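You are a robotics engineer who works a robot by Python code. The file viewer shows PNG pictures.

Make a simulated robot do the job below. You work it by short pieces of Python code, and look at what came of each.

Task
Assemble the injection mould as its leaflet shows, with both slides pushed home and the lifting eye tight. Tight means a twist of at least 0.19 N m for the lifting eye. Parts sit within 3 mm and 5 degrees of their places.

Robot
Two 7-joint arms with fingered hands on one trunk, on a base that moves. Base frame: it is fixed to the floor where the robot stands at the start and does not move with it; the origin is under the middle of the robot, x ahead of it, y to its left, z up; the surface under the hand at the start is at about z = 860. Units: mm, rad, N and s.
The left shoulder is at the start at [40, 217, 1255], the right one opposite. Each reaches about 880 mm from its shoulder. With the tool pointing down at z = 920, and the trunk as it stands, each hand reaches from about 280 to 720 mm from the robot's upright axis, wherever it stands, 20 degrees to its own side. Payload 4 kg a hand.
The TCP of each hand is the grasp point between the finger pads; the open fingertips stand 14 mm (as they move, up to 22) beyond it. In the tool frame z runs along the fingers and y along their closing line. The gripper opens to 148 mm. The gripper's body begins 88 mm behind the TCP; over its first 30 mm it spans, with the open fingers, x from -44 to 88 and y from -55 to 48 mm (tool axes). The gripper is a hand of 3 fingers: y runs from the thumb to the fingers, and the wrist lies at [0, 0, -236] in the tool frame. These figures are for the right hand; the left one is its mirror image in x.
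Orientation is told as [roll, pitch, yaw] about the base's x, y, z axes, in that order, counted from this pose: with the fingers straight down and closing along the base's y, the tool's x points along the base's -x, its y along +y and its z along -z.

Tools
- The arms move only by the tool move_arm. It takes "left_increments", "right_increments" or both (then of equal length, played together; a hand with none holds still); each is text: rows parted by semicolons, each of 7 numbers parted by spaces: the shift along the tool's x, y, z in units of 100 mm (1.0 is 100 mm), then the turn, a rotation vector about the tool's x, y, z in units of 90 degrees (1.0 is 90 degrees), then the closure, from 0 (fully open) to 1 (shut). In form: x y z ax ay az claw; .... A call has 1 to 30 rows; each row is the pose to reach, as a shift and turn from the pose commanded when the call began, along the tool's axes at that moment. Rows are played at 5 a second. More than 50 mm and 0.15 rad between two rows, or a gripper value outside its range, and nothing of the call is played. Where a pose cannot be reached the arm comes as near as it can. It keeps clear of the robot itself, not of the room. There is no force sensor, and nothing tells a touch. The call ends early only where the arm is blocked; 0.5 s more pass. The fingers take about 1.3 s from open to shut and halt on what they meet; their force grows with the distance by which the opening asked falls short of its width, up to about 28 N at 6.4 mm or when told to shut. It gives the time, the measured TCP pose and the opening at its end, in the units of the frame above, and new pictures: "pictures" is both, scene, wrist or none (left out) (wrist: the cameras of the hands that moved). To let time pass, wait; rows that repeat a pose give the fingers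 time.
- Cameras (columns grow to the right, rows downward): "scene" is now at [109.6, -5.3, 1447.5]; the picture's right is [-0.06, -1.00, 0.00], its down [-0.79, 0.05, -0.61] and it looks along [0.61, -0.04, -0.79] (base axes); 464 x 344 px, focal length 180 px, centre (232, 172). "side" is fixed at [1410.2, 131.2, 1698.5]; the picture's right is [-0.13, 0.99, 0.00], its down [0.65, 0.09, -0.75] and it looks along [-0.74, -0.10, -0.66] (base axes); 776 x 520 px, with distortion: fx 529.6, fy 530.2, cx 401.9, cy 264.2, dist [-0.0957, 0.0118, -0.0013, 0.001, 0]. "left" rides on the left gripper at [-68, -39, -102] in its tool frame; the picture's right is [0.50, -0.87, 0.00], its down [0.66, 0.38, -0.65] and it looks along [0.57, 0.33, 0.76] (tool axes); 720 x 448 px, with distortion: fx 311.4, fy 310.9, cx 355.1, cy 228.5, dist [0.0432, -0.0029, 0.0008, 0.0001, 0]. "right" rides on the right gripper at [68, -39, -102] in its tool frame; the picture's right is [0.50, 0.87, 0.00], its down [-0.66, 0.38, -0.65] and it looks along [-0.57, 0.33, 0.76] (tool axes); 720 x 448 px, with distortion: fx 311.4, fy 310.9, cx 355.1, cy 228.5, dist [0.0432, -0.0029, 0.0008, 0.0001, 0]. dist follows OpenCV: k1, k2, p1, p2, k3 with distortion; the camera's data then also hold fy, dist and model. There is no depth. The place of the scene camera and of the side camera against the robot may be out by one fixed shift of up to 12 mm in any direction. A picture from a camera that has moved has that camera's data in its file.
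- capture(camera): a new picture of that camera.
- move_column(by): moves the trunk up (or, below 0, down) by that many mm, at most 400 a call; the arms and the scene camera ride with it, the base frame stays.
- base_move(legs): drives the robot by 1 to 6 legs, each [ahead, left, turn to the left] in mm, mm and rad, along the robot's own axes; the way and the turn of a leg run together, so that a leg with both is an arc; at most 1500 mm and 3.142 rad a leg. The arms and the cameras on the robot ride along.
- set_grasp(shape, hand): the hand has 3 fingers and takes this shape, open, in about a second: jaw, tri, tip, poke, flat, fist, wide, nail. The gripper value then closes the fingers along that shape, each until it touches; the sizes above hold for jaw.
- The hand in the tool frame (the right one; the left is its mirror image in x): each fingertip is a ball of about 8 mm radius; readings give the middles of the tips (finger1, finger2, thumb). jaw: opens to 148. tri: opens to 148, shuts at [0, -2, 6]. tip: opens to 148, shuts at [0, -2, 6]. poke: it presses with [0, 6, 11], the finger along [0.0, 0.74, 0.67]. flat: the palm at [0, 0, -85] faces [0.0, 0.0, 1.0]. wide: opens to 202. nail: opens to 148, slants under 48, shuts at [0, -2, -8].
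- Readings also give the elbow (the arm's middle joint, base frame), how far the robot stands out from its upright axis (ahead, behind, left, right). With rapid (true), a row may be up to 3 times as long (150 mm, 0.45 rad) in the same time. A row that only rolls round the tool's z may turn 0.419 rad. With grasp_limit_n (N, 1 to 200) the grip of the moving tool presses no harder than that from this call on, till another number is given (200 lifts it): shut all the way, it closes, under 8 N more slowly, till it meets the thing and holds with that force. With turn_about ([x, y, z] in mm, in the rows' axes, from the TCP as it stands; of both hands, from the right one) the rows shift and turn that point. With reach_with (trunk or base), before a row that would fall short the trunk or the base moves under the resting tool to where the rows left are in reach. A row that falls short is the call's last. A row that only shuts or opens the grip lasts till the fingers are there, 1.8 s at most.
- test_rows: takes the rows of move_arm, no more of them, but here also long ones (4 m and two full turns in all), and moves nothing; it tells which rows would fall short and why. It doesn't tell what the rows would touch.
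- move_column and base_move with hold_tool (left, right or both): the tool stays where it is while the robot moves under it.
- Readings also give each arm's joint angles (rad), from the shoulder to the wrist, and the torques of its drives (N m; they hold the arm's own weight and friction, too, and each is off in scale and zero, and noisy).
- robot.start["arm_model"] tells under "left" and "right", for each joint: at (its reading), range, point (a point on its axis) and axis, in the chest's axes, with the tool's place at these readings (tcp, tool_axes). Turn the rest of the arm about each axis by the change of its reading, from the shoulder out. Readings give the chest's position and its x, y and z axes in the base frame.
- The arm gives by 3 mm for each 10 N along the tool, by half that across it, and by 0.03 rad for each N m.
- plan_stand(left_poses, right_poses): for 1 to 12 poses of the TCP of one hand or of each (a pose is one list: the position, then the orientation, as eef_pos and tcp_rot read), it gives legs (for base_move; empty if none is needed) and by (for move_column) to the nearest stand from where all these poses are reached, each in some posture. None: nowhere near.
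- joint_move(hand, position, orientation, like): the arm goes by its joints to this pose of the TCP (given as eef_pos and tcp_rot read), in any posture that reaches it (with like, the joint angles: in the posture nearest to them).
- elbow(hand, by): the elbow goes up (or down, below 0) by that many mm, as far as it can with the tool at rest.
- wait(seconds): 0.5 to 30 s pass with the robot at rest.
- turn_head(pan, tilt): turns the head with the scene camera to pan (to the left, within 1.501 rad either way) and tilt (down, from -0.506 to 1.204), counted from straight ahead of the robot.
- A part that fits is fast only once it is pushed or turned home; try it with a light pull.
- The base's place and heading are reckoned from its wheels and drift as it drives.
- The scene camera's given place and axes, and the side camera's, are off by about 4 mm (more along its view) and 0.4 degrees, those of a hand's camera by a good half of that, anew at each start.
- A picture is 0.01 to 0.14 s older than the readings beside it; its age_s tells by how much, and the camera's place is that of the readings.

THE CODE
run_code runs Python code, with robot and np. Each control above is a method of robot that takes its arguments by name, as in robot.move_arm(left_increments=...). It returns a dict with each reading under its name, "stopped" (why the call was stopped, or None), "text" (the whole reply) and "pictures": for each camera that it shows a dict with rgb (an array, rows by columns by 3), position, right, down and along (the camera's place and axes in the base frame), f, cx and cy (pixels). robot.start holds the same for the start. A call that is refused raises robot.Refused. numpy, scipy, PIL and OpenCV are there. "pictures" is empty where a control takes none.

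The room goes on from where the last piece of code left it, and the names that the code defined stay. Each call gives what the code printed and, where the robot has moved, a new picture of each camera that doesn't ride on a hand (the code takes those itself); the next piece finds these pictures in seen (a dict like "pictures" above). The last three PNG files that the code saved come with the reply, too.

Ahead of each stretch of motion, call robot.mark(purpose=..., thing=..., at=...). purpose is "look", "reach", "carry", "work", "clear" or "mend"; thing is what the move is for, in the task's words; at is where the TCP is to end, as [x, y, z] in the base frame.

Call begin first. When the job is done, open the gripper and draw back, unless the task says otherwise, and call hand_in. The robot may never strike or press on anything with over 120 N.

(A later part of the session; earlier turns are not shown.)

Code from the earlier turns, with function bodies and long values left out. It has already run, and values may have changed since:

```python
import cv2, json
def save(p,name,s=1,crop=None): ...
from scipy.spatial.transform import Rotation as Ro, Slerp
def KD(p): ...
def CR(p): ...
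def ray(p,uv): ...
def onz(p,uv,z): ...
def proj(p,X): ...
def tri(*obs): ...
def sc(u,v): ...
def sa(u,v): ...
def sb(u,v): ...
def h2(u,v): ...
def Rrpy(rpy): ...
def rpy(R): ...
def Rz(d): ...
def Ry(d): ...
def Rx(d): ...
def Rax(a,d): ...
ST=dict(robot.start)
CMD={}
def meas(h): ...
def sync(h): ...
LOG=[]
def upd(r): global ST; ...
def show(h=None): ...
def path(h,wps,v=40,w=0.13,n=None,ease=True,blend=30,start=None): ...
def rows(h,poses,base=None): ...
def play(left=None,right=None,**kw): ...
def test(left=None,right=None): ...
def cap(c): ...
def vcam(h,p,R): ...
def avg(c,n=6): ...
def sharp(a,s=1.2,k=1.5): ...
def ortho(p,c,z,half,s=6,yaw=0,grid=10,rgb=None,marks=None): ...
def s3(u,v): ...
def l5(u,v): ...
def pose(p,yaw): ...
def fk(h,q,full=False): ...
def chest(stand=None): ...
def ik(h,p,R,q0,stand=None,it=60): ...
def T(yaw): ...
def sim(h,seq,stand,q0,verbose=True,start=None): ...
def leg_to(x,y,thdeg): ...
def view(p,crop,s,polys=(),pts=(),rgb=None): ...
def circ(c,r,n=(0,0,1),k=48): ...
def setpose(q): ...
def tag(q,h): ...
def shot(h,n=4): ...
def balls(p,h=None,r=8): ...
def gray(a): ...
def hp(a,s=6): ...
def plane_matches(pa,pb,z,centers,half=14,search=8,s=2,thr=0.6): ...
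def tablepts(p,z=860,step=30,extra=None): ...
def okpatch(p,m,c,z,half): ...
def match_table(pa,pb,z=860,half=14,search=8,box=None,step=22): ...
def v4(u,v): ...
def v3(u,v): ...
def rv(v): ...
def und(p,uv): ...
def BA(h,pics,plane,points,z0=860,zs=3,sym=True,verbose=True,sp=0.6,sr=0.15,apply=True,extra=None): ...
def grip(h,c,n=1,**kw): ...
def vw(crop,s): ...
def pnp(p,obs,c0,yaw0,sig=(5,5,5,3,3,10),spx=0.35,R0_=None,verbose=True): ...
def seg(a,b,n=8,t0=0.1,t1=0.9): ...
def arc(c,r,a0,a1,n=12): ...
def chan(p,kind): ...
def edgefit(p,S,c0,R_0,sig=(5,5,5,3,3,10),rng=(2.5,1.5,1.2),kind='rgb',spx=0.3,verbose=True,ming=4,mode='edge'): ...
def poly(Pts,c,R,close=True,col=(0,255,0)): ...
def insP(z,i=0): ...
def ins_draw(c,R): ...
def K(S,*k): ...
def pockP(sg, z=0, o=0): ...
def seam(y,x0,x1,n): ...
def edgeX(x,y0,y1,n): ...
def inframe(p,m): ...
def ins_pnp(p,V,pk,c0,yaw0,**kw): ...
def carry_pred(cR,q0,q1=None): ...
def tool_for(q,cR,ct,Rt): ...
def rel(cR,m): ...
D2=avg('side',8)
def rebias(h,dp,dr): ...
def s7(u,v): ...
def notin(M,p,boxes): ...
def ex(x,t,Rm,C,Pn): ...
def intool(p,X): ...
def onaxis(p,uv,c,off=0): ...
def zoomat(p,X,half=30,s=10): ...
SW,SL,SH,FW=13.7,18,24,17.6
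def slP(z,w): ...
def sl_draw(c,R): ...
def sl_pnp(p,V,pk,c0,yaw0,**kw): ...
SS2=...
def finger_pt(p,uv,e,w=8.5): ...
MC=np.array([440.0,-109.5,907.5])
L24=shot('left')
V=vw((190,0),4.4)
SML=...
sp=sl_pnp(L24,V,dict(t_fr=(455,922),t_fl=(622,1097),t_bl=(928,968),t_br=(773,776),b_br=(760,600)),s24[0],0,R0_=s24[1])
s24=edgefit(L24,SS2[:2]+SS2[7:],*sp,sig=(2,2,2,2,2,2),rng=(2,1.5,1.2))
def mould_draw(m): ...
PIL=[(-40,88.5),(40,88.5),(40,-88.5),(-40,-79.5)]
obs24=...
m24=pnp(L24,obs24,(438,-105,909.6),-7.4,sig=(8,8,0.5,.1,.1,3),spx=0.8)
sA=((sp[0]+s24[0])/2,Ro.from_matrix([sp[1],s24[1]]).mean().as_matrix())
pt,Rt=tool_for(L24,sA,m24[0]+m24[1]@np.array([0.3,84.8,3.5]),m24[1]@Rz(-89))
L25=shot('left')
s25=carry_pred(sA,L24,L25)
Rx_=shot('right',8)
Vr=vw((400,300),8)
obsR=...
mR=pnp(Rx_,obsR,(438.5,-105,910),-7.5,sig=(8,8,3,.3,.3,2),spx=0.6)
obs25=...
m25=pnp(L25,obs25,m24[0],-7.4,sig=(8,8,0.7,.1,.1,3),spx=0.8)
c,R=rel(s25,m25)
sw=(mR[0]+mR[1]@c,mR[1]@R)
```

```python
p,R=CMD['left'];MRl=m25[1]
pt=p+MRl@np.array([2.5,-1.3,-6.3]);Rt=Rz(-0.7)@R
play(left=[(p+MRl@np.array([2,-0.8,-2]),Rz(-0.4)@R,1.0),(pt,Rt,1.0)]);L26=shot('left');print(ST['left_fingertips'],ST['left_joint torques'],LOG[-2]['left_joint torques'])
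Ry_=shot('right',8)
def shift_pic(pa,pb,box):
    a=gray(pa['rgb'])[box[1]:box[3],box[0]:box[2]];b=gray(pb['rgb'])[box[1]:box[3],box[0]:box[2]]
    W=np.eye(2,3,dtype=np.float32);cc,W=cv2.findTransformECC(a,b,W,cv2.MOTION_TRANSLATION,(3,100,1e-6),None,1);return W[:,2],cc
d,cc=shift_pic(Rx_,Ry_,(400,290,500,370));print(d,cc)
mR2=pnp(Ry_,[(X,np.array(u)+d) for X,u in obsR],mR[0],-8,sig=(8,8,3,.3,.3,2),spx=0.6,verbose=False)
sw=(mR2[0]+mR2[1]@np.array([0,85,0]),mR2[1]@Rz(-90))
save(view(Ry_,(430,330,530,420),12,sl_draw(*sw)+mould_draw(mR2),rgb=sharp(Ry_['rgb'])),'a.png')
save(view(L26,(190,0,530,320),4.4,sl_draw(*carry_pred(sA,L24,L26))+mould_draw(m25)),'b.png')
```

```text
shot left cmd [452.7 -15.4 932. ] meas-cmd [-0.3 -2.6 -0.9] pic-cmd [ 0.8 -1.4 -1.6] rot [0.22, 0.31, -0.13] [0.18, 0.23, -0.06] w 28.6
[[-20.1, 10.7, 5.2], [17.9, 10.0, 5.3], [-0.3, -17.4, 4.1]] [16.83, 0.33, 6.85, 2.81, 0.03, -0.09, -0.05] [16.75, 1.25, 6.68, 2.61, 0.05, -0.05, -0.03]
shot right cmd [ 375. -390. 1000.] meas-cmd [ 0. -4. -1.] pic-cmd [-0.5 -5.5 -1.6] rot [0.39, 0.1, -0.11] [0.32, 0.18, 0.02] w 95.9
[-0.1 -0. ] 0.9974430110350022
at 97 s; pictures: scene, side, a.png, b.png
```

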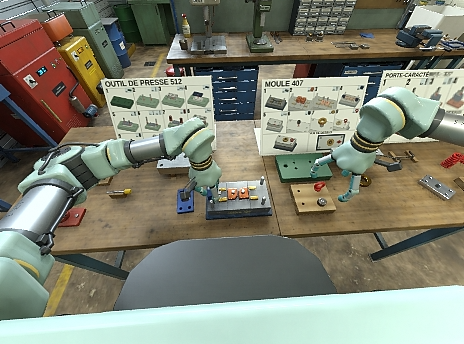

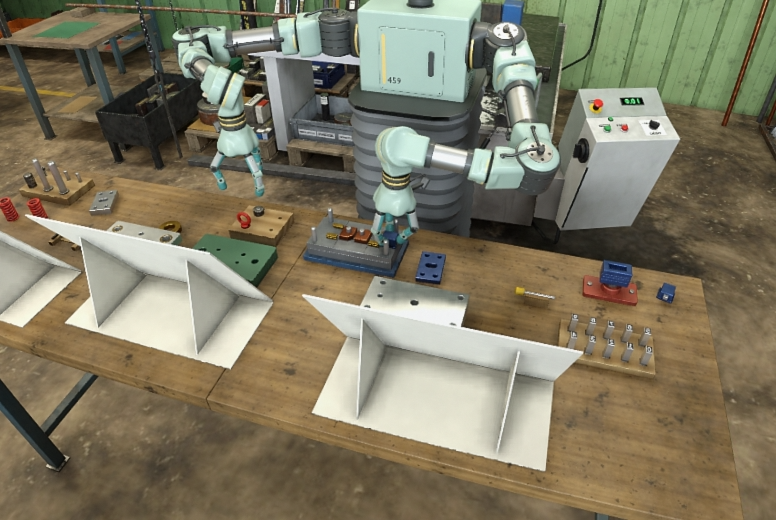

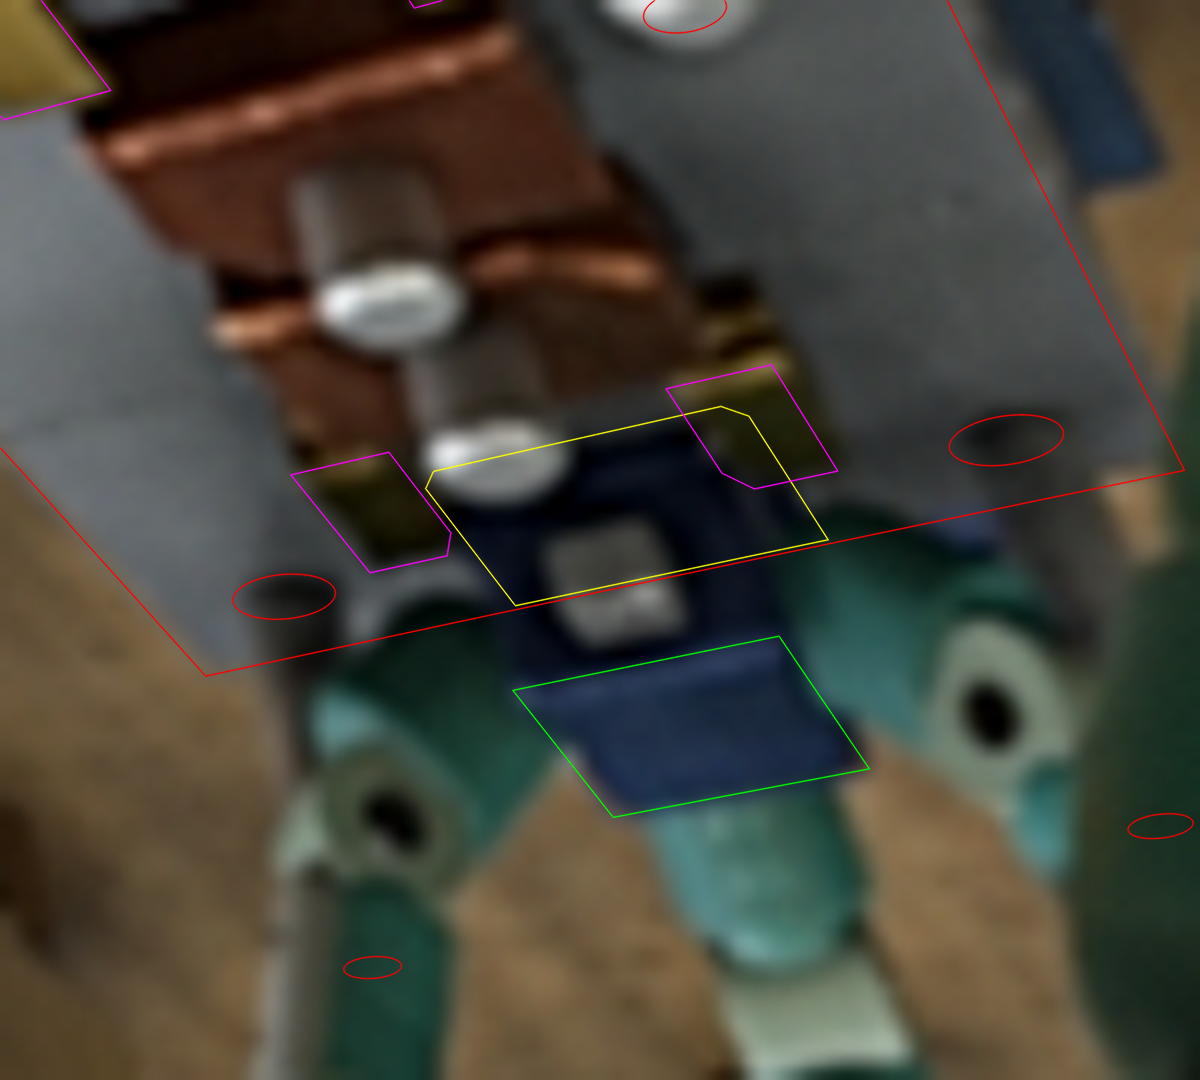

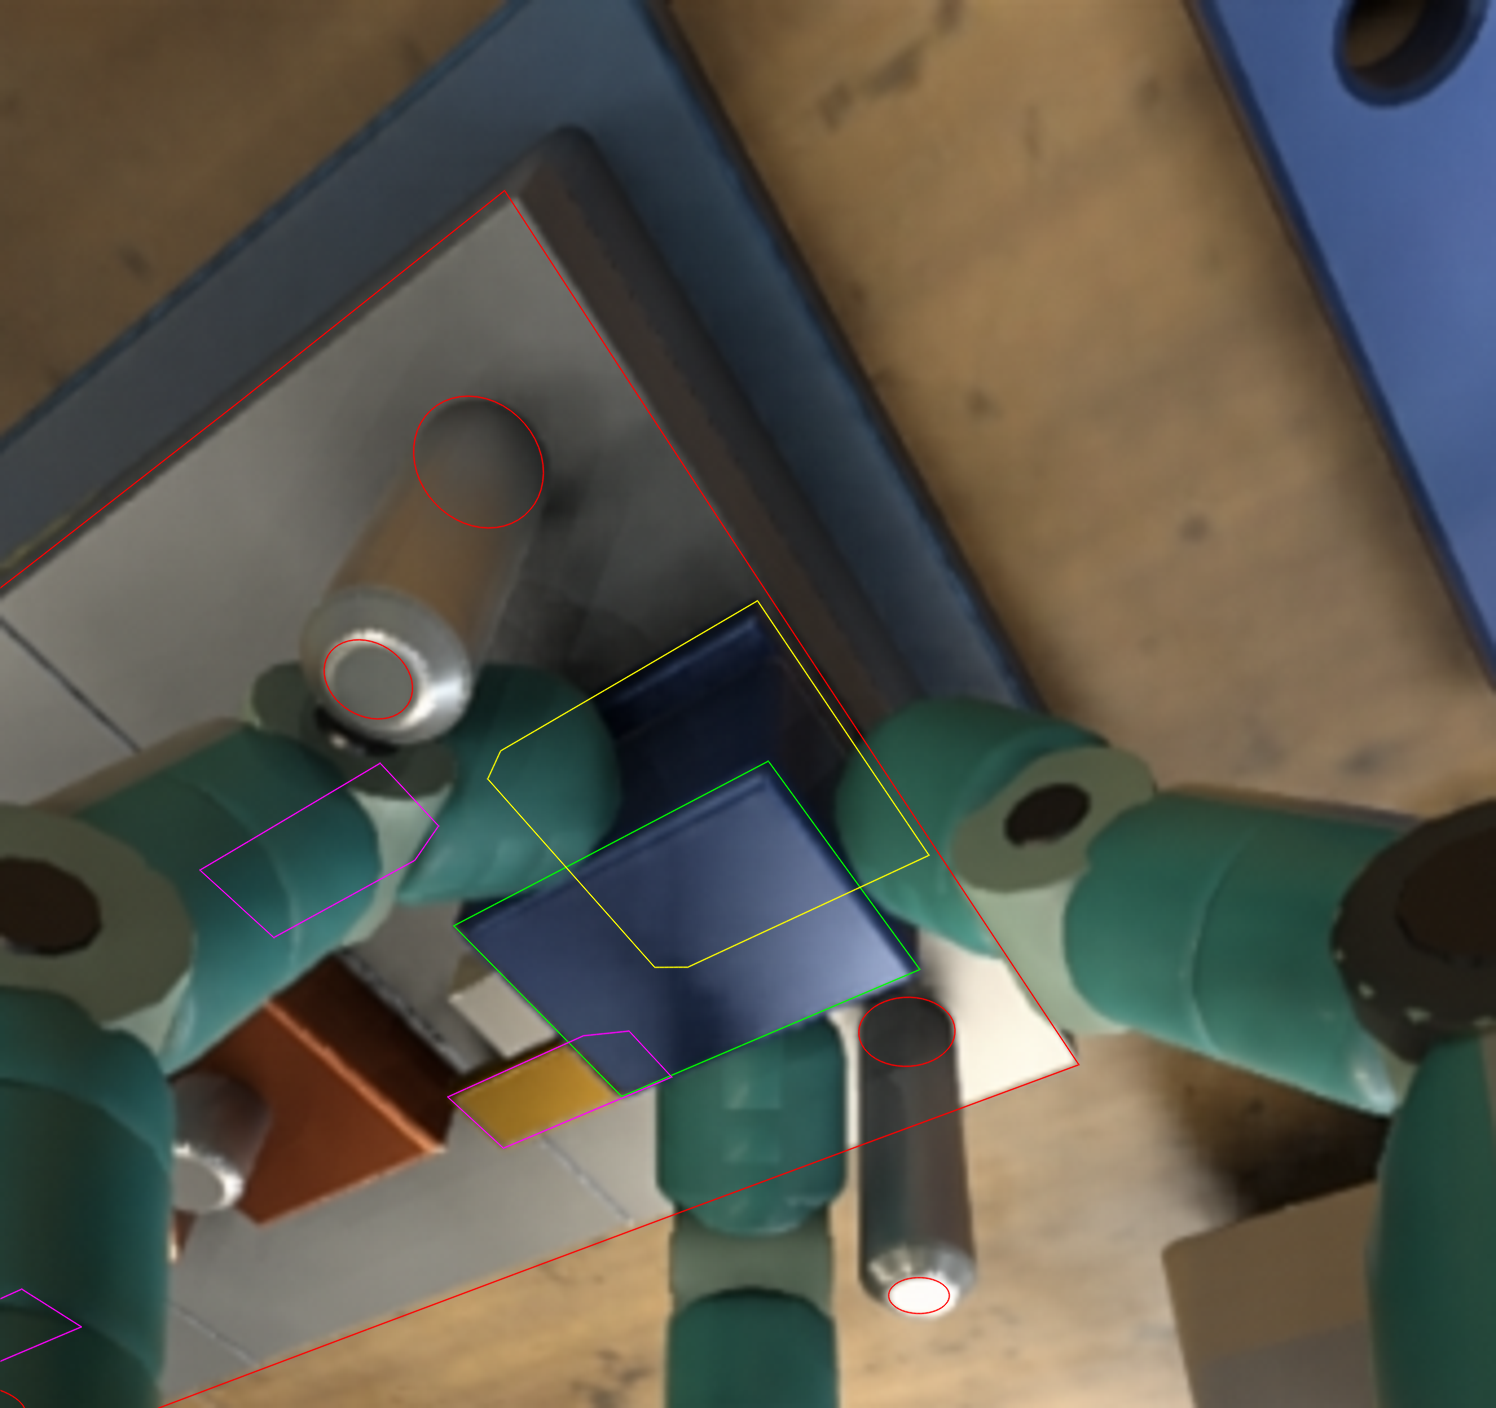

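```python
robot.mark(purpose='work',thing='the first slide',at=[448,-49,931])
p,R=CMD['left'];u=MRl@np.array([0,-1.,0]);P0=p+[0,0,-1.0];Rt=Rz(-0.3)@R
play(left=[(P0+u*d,Rt,1.0) for d in (0.3,3,6.5,10.5,14)]);L27=shot('left');print(ST['left_fingertips'],ST['left_joint torques'])
Ry_=shot('right',8)
sw=(mR2[0]+mR2[1]@np.array([0,71,0]),mR2[1]@Rz(-90))
save(view(Ry_,(430,330,530,420),10,sl_draw(*sw)+mould_draw(mR2),rgb=sharp(Ry_['rgb'])),'a.png')
save(view(L27,(220,60,500,320),4.4,sl_draw(*carry_pred(sA,L24,L27))+mould_draw(m25)),'b.png')
```

```text
shot left cmd [450.9 -29.3 931.1] meas-cmd [-0.1 -2.4 -0.1] pic-cmd [-0.3 -1.1 -0.2] rot [0.22, 0.31, 0.17] [0.24, 0.34, 0.14] w 29.8
[[-18.8, 10.9, 5.2], [17.6, 8.6, 5.3], [0.2, -19.5, 3.8]] [16.5, -0.74, 6.3, 2.82, 0.09, -0.26, -0.01]
shot right cmd [ 375. -390. 1000.] meas-cmd [ 0.  -3.7 -0.9] pic-cmd [-0.4 -5.2 -1.5] rot [0.39, 0.1, -0.11] [0.3, 0.17, 0.04] w 95.9
at 99 s; pictures: scene, side, a.png, b.png
```

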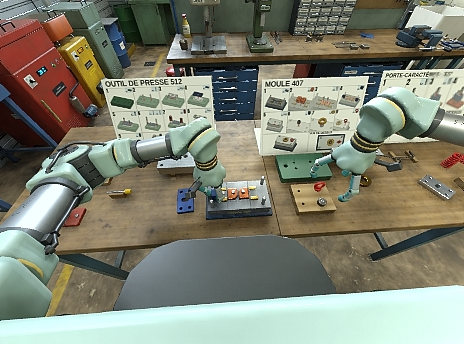

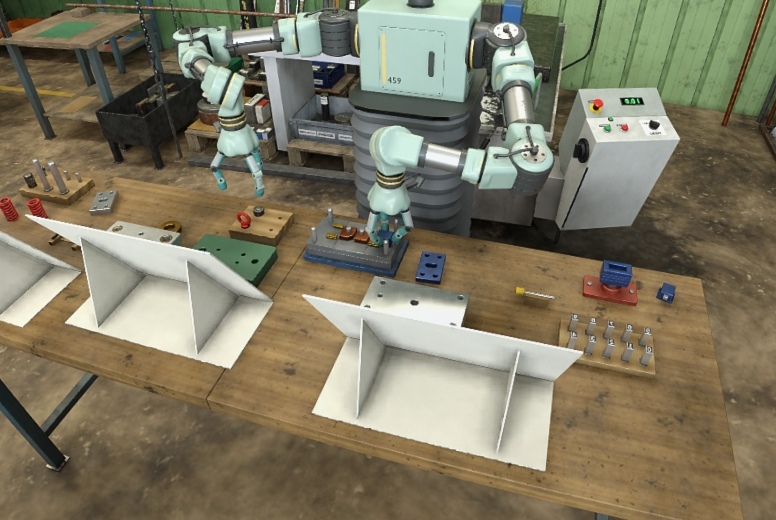

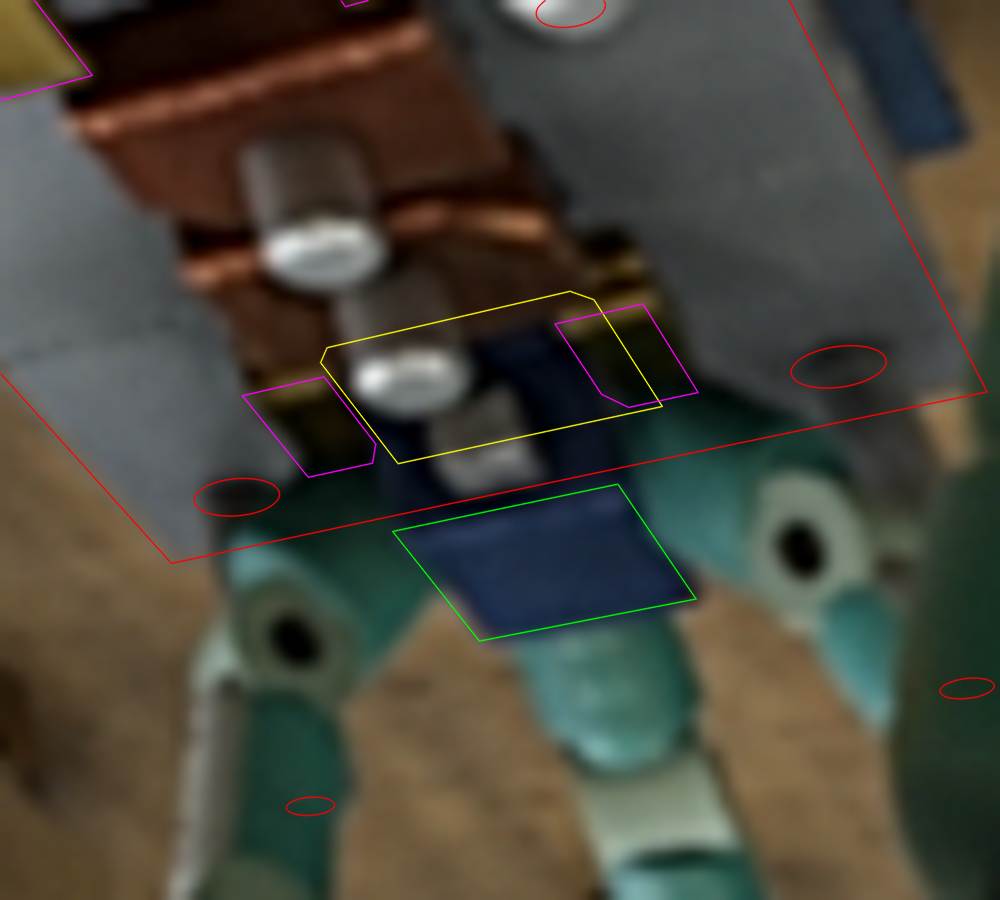

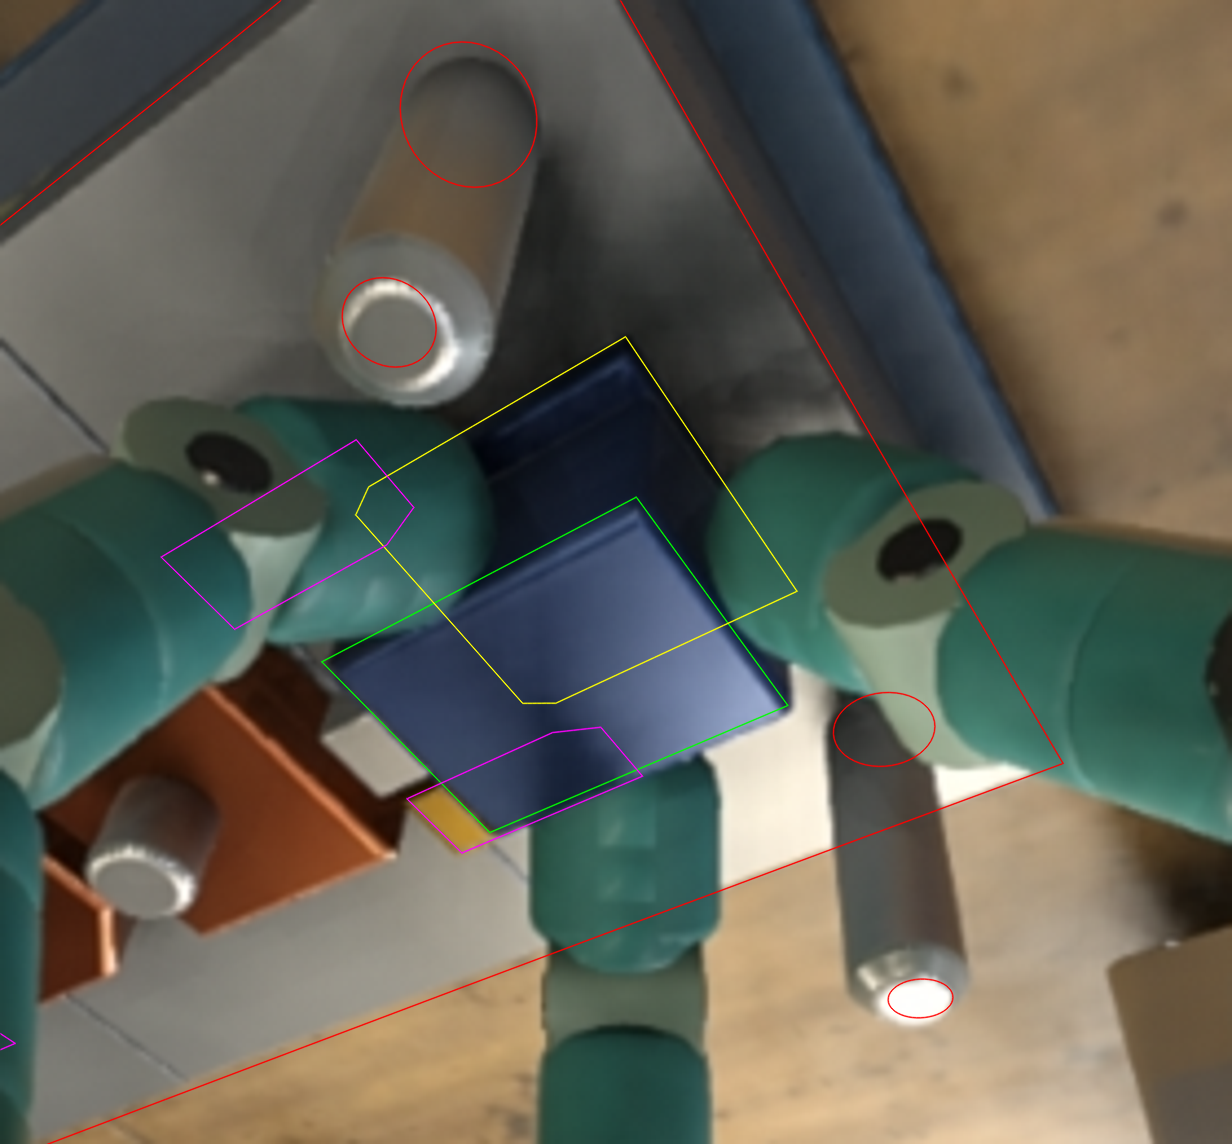

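```python
P1=CMD['left'][0]+MRl@np.array([-0.4,0,0.3])
play(left=[(P1+u*d,Rt,1.0) for d in (3,8,13,17,20,22)]);L28=shot('left');print(ST['left_fingertips'],ST['left_joint torques'])
Ry_=shot('right',8)
sw=(mR2[0]+mR2[1]@np.array([0,53.1,0]),mR2[1]@Rz(-90))
save(view(Ry_,(430,330,530,420),10,sl_draw(*sw)+mould_draw(mR2),rgb=sharp(Ry_['rgb'])),'a.png')
save(view(L28,(220,60,500,320),4.4,sl_draw(*carry_pred(sA,L24,L28))+mould_draw(m25)),'b.png')
```

```text
shot left cmd [447.7 -51.1 931.4] meas-cmd [-1.1 -1.1  0.7] pic-cmd [0.8 0.2 0.7] rot [0.34, 0.35, 0.23] [0.33, 0.28, 0.07] w 29.3
[[-18.7, 10.6, 4.8], [17.7, 7.6, 5.1], [0.3, -19.8, 6.2]] [16.44, -2.39, 6.64, 2.84, 0.1, -0.82, 0.01]
shot right cmd [ 375. -390. 1000.] meas-cmd [-0.1 -3.5 -0.8] pic-cmd [-0.5 -5.  -1.4] rot [0.39, 0.1, -0.11] [0.3, 0.17, 0.03] w 95.9
at 101 s; pictures: scene, side, a.png, b.png
```

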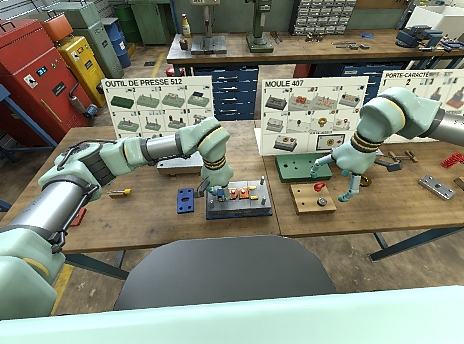

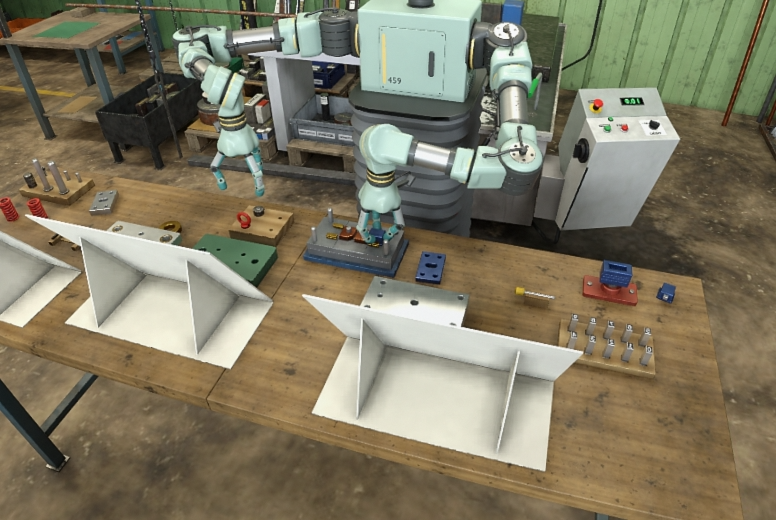

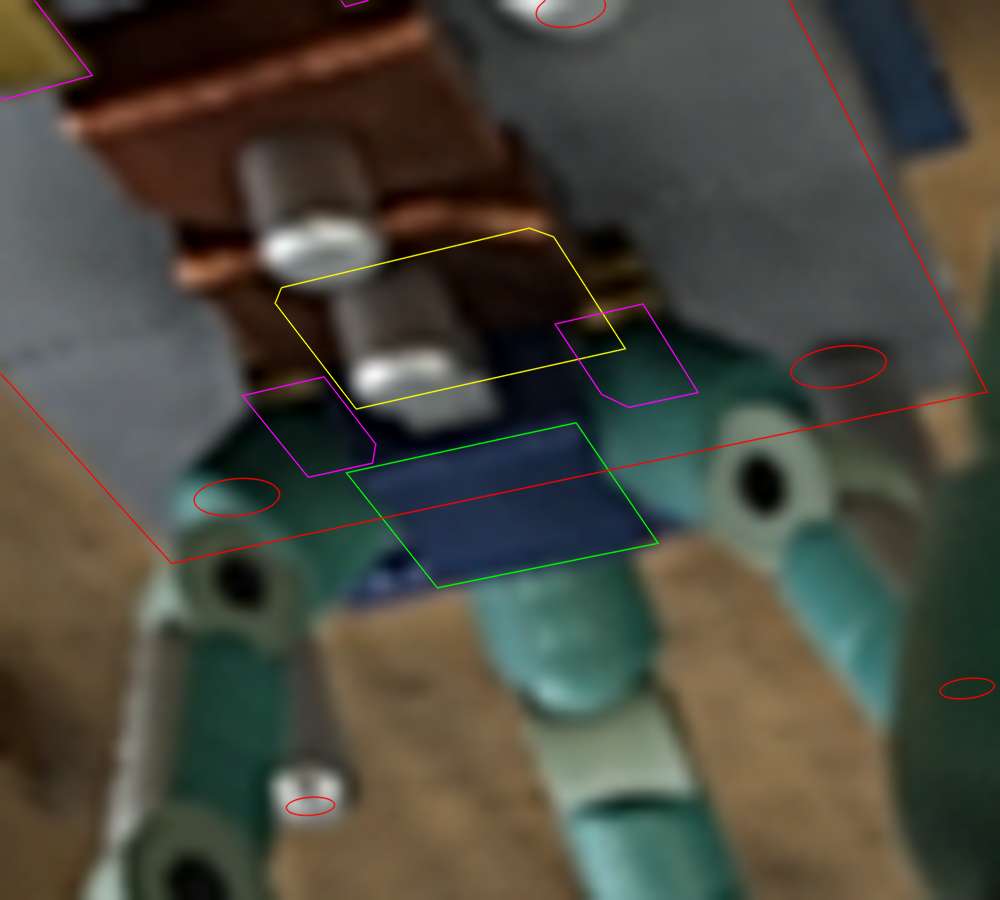

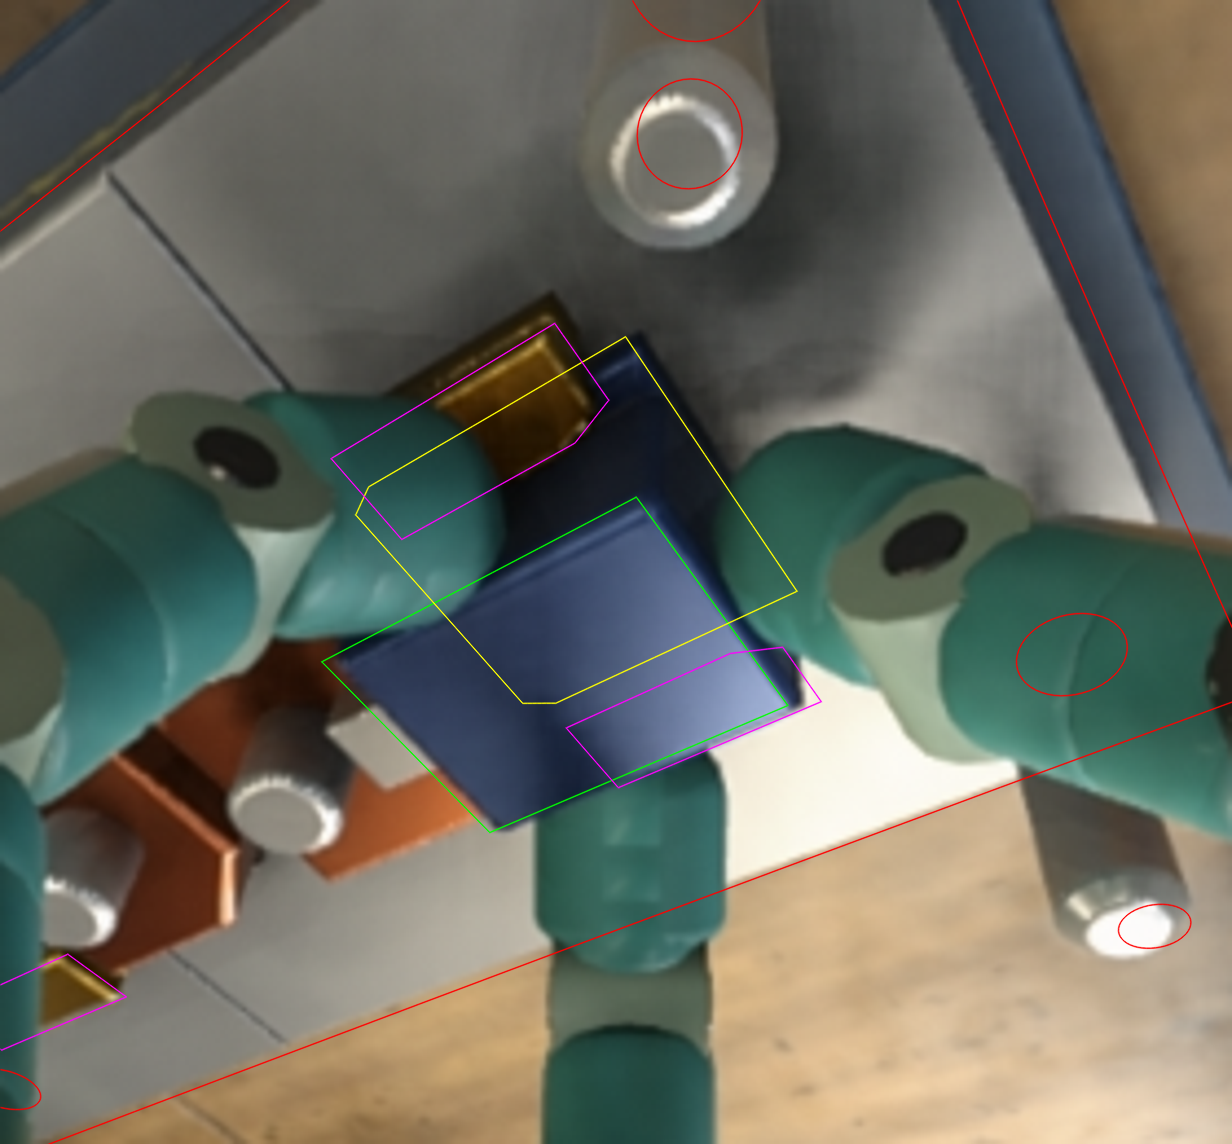

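```python
P2=CMD['left'][0]
play(left=[(P2+u*d,Rt,1.0) for d in (1.5,3)]);L29=shot('left');print(ST['left_fingertips'],ST['left_joint torques'])
save(np.hstack([view(L28,(270,110,410,270),5.6),view(L29,(270,110,410,270),5.6)]),'a.png')
```

```text
shot left cmd [447.3 -54.  931.4] meas-cmd [-0.5  1.   1. ] pic-cmd [ 0.9  1.2 -1. ] rot [0.42, 0.45, 0.22] [0.4, 0.4, 0.05] w 30.8
[[-19.2, 9.1, 4.9], [18.0, 8.5, 3.2], [0.0, -20.2, 3.9]] [16.22, -3.28, 7.62, 3.33, -0.35, -1.85, -0.03]
at 102 s; pictures: scene, side, a.png
```

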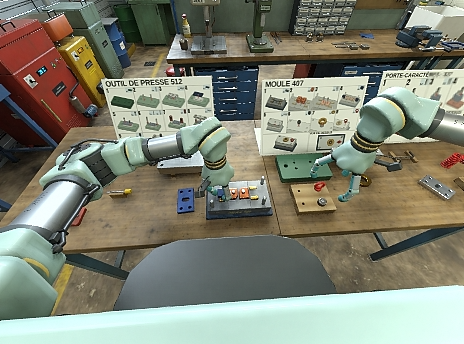

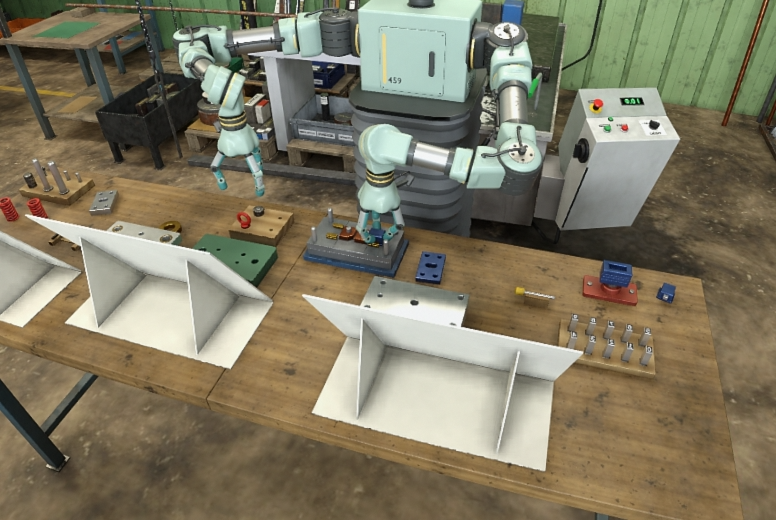

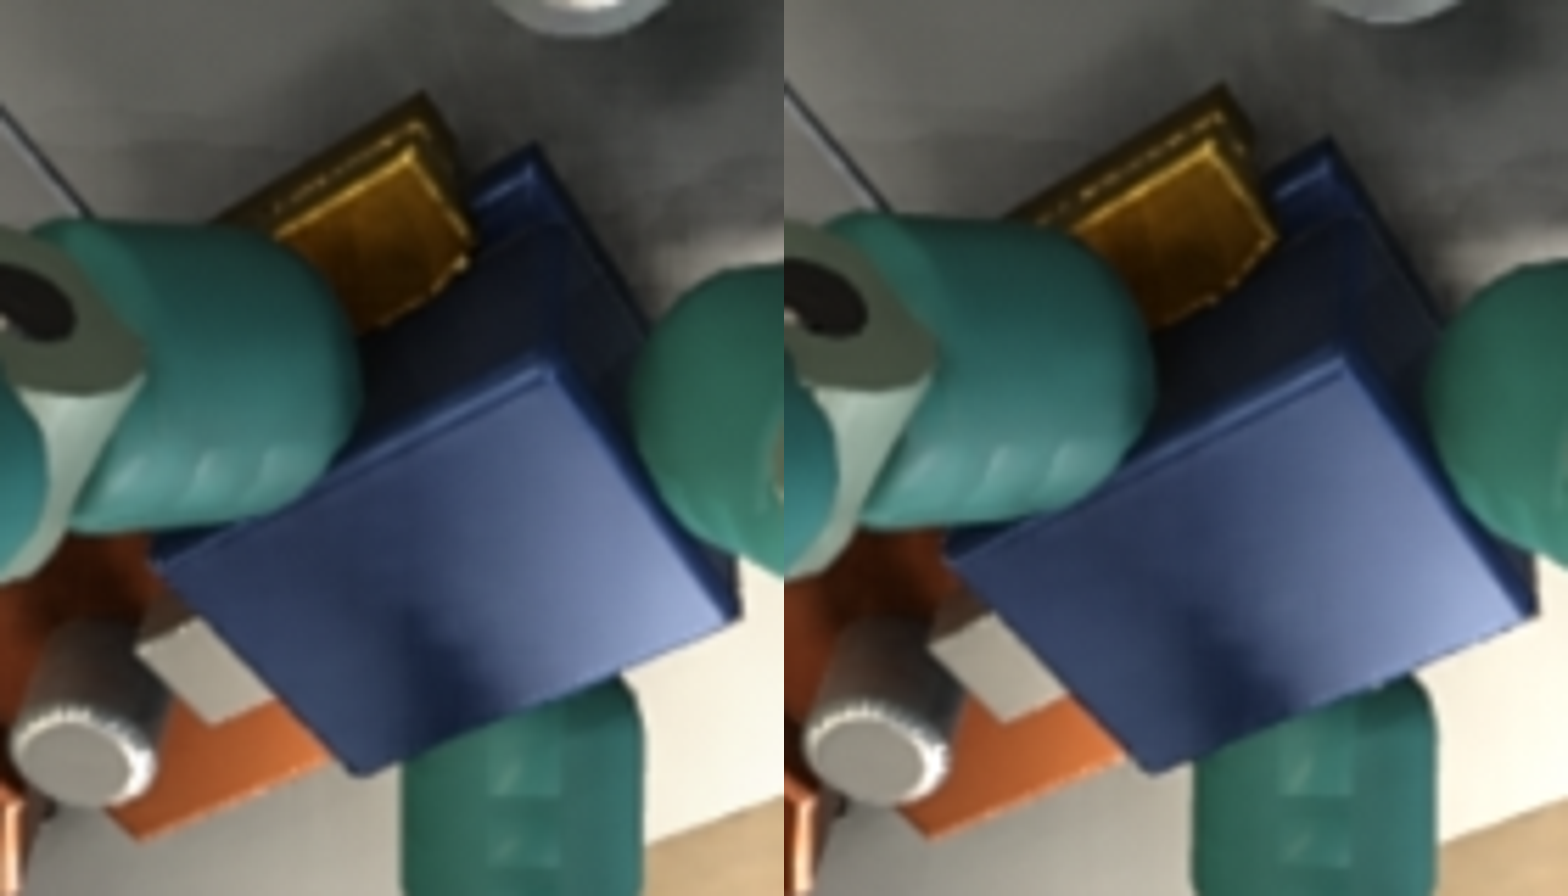

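```python
robot.mark(purpose='clear',thing='the first slide',at=[448,-48,985])
p,R=CMD['left']
play(left=[(p-u*3.5,R,1.0),(p-u*3.5,R,0.66)])
robot.mark(purpose='reach',thing='the second slide',at=[490,620,885])
pp=path('left',[((448,-50,995),T(168),0.62),((480,480,1030),T(35)),((490,620,1000),T(7)),((490,620,945),T(7))],v=48,w=0.14,blend=50)
print(len(pp));t=test(left=pp)
if 'every row' in t['text']:
    play(left=pp);L30=shot('left');show('left')
    save(L30,'a.png',2);save(ortho(L30,(490,620),884,(35,35),11,-23,grid=5),'b.png')
    Ry_=shot('right',8);save(view(Ry_,(430,330,530,420),10,rgb=sharp(Ry_['rgb'])),'c.png')
```

```text
25
every row is in reach
left fingertips at the last pose, as now bent (base frame): [[520.0, 639.0, 938.0], [461.0, 630.0, 938.0], [496.0, 585.0, 938.0]]
shot left cmd [490. 620. 945.] meas-cmd [ 1.7 -3.3  0.2] pic-cmd [ 2.6 -3.  -0.9] rot [-0.01, 0.11, -0.24] [-0.13, 0.05, -0.26] w 55.8
left pos [491.7 616.7 945.2] rpy [0.0, 0.11, 6.76] w 55.8 cmd-meas [-1.7  3.3 -0.2] q [1.5, 1.44, -1.76, 1.16, -1.94, 1.58, -2.06] elb [224.5, 549.4, 1248.5]
t 109.5 stopped None base [29.2, -3.9, -0.138] chest [32.8, -3.6, 1258.1]
shot right cmd [ 375. -390. 1000.] meas-cmd [-0.8 -0.4  0.3] pic-cmd [ 0.1 -2.6 -0.2] rot [0.21, 0.09, -0.06] [0.19, 0.2, -0.03] w 95.9
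at 110 s; pictures: scene, side, a.png, b.png, c.png
```

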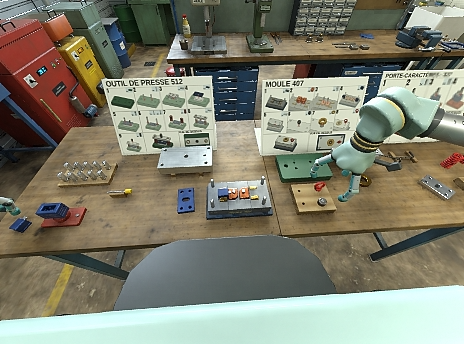

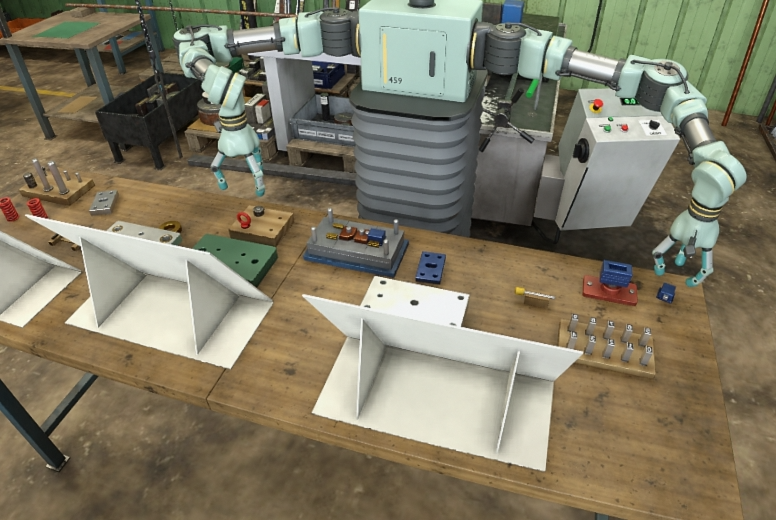

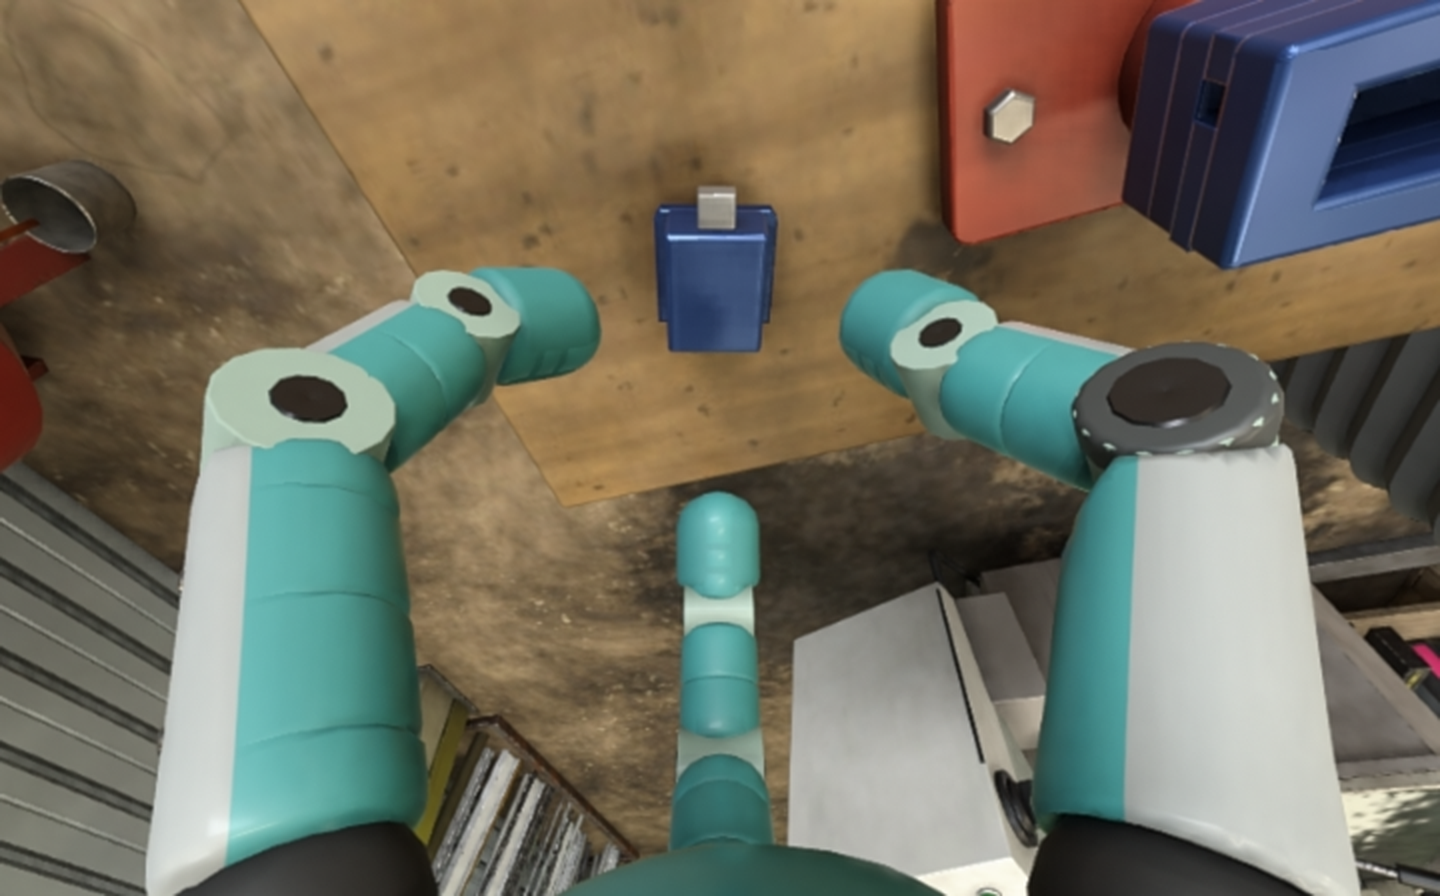

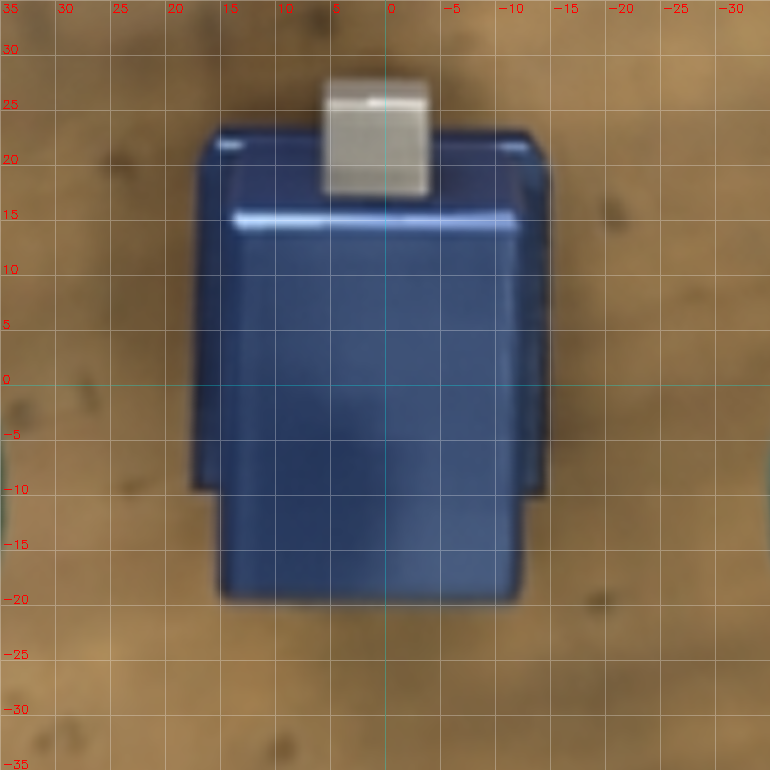

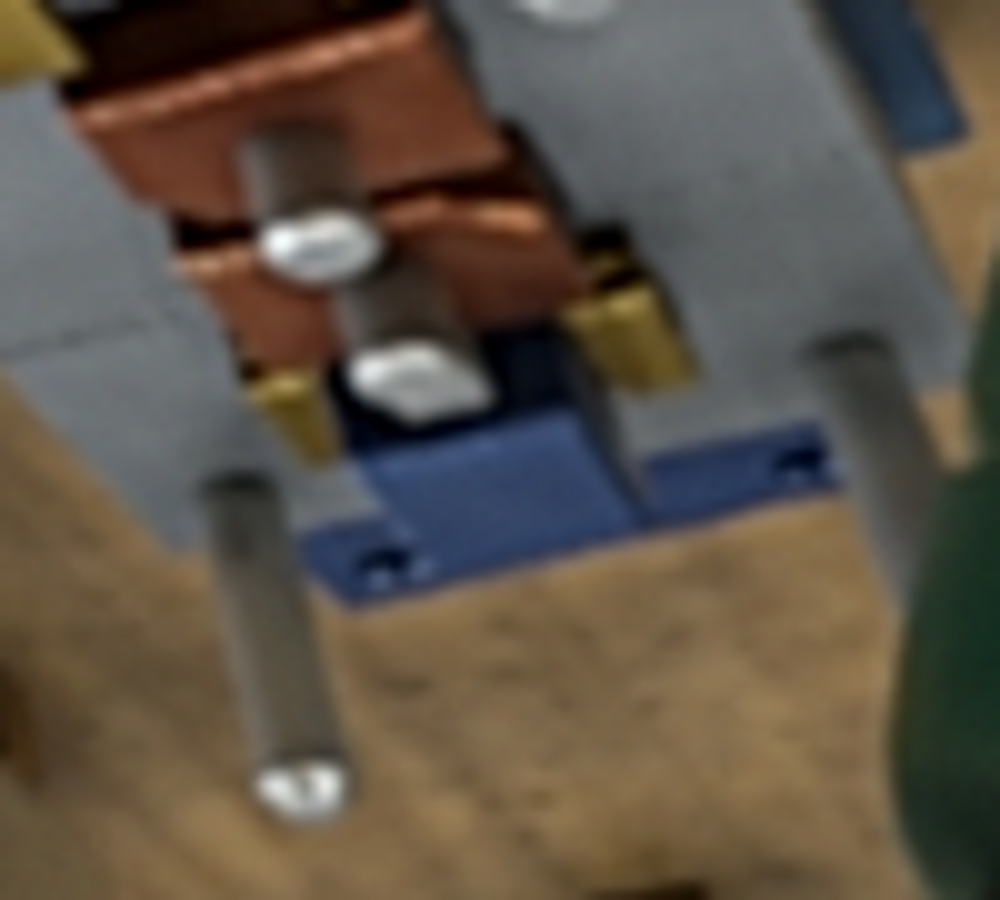

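```python
SS3=K(seg((-SL,-SW,SH-.8),(-SL,SW,SH-.8),8),'blue')+K(seg((SL-.6,-SW,SH-.3),(SL-.6,SW,SH-.3),8),'g','ridge')+K(seg((SL,-15,0),(SL,-7,0),4),'blue')+K(seg((SL,7,0),(SL,15,0),4),'blue')+K(seg((-SL,FW,4),(SL-4,FW,4),8),'blue')+K(seg((-SL,-FW,4),(SL-4,-FW,4),8),'blue')+K(seg((-SL,SW,SH-.8),(-9,SW,SH-.8),3),'blue')+K(seg((-SL,-SW,SH-.8),(-9,-SW,SH-.8),3),'blue')
s30=edgefit(L30,SS3,(488.6,621.9,860),Rz(-23.8),sig=(3,3,0.3,.3,.3,3));print(np.round(edgefit.e,1))
for z in(920,935,950): print('holder corner',onz(L30,h2(1228,267),z),onz(L30,h2(1280,52),z))
print(tri((L30,h2(1228,267)),(D2,sb(1010,262))))
c,R=s30;a=np.degrees(np.arctan2(R[1,0],R[0,0]));pt=c+R@[0.3,-0.3,0];pt[2]=885;yaw=a+30-3.5;print(pt,yaw,'thumb knuckle',pt+Rz(yaw)@[0,-75,43])
```

```text
fit c [487.87, 622.24, 859.82] rpy [0.08, 0.46, -23.6] sd [0.12, 0.07, 0.25, 0.22, 0.19, 0.24] n 44 / 46 rms 0.38
[-0.7 -0.6 -0.6 -0.7 -0.7 -0.8  nan  nan -0.  -0.1 -0.1 -0.  -0.1 -0.1  0.   0.1  0.5  0.5  0.5  0.4  0.2  0.   0.1  0.4  0.3  0.2  0.3  0.3  0.3  0.4  0.3
  0.2 -0.1 -0.2 -0.4 -0.4 -0.3 -0.4 -0.2 -0.3 -0.4 -0.2  0.   0.7  0.1 -0.1]
holder corner [468.3 514.8 920. ] [507.5 511.2 920. ]
holder corner [479.4 523.7 935. ] [514.  520.6 935. ]
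holder corner [490.6 532.7 950. ] [520.5 530.  950. ]
(array([478.1, 522.3, 930.6]), [1.7, 1.7])
[488.  621.8 885. ] 2.9000436288614466 thumb knuckle [491.8 546.9 928. ]
at 110 s; pictures: none, as the robot has not moved
```

```python
play(left=path('left',[(pt,T(yaw),0.66)],n=6));L31=shot('left')
s31=edgefit(L31,SS3,*s30,sig=(3,3,0.4,.3,.3,3),rng=(4,2,1.2));print(s31[1].T@(CMD['left'][0]-s31[0]))
save(view(L31,(260,120,460,300),6,sl_draw(*s31)),'a.png')
```

```text
shot left cmd [488.  621.8 885. ] meas-cmd [ 1.8 -2.1 -0.6] pic-cmd [ 2.8 -2.3  0.2] rot [0.05, 0.12, 0.08] [-0.12, -0.0, -0.04] w 50.3
fit c [487.5, 621.67, 859.5] rpy [0.1, 0.73, -24.14] sd [0.13, 0.07, 0.19, 0.21, 0.16, 0.25] n 44 / 46 rms 0.50
[ 0.1  0.4 25.5]
at 111 s; pictures: scene, side, a.png
```

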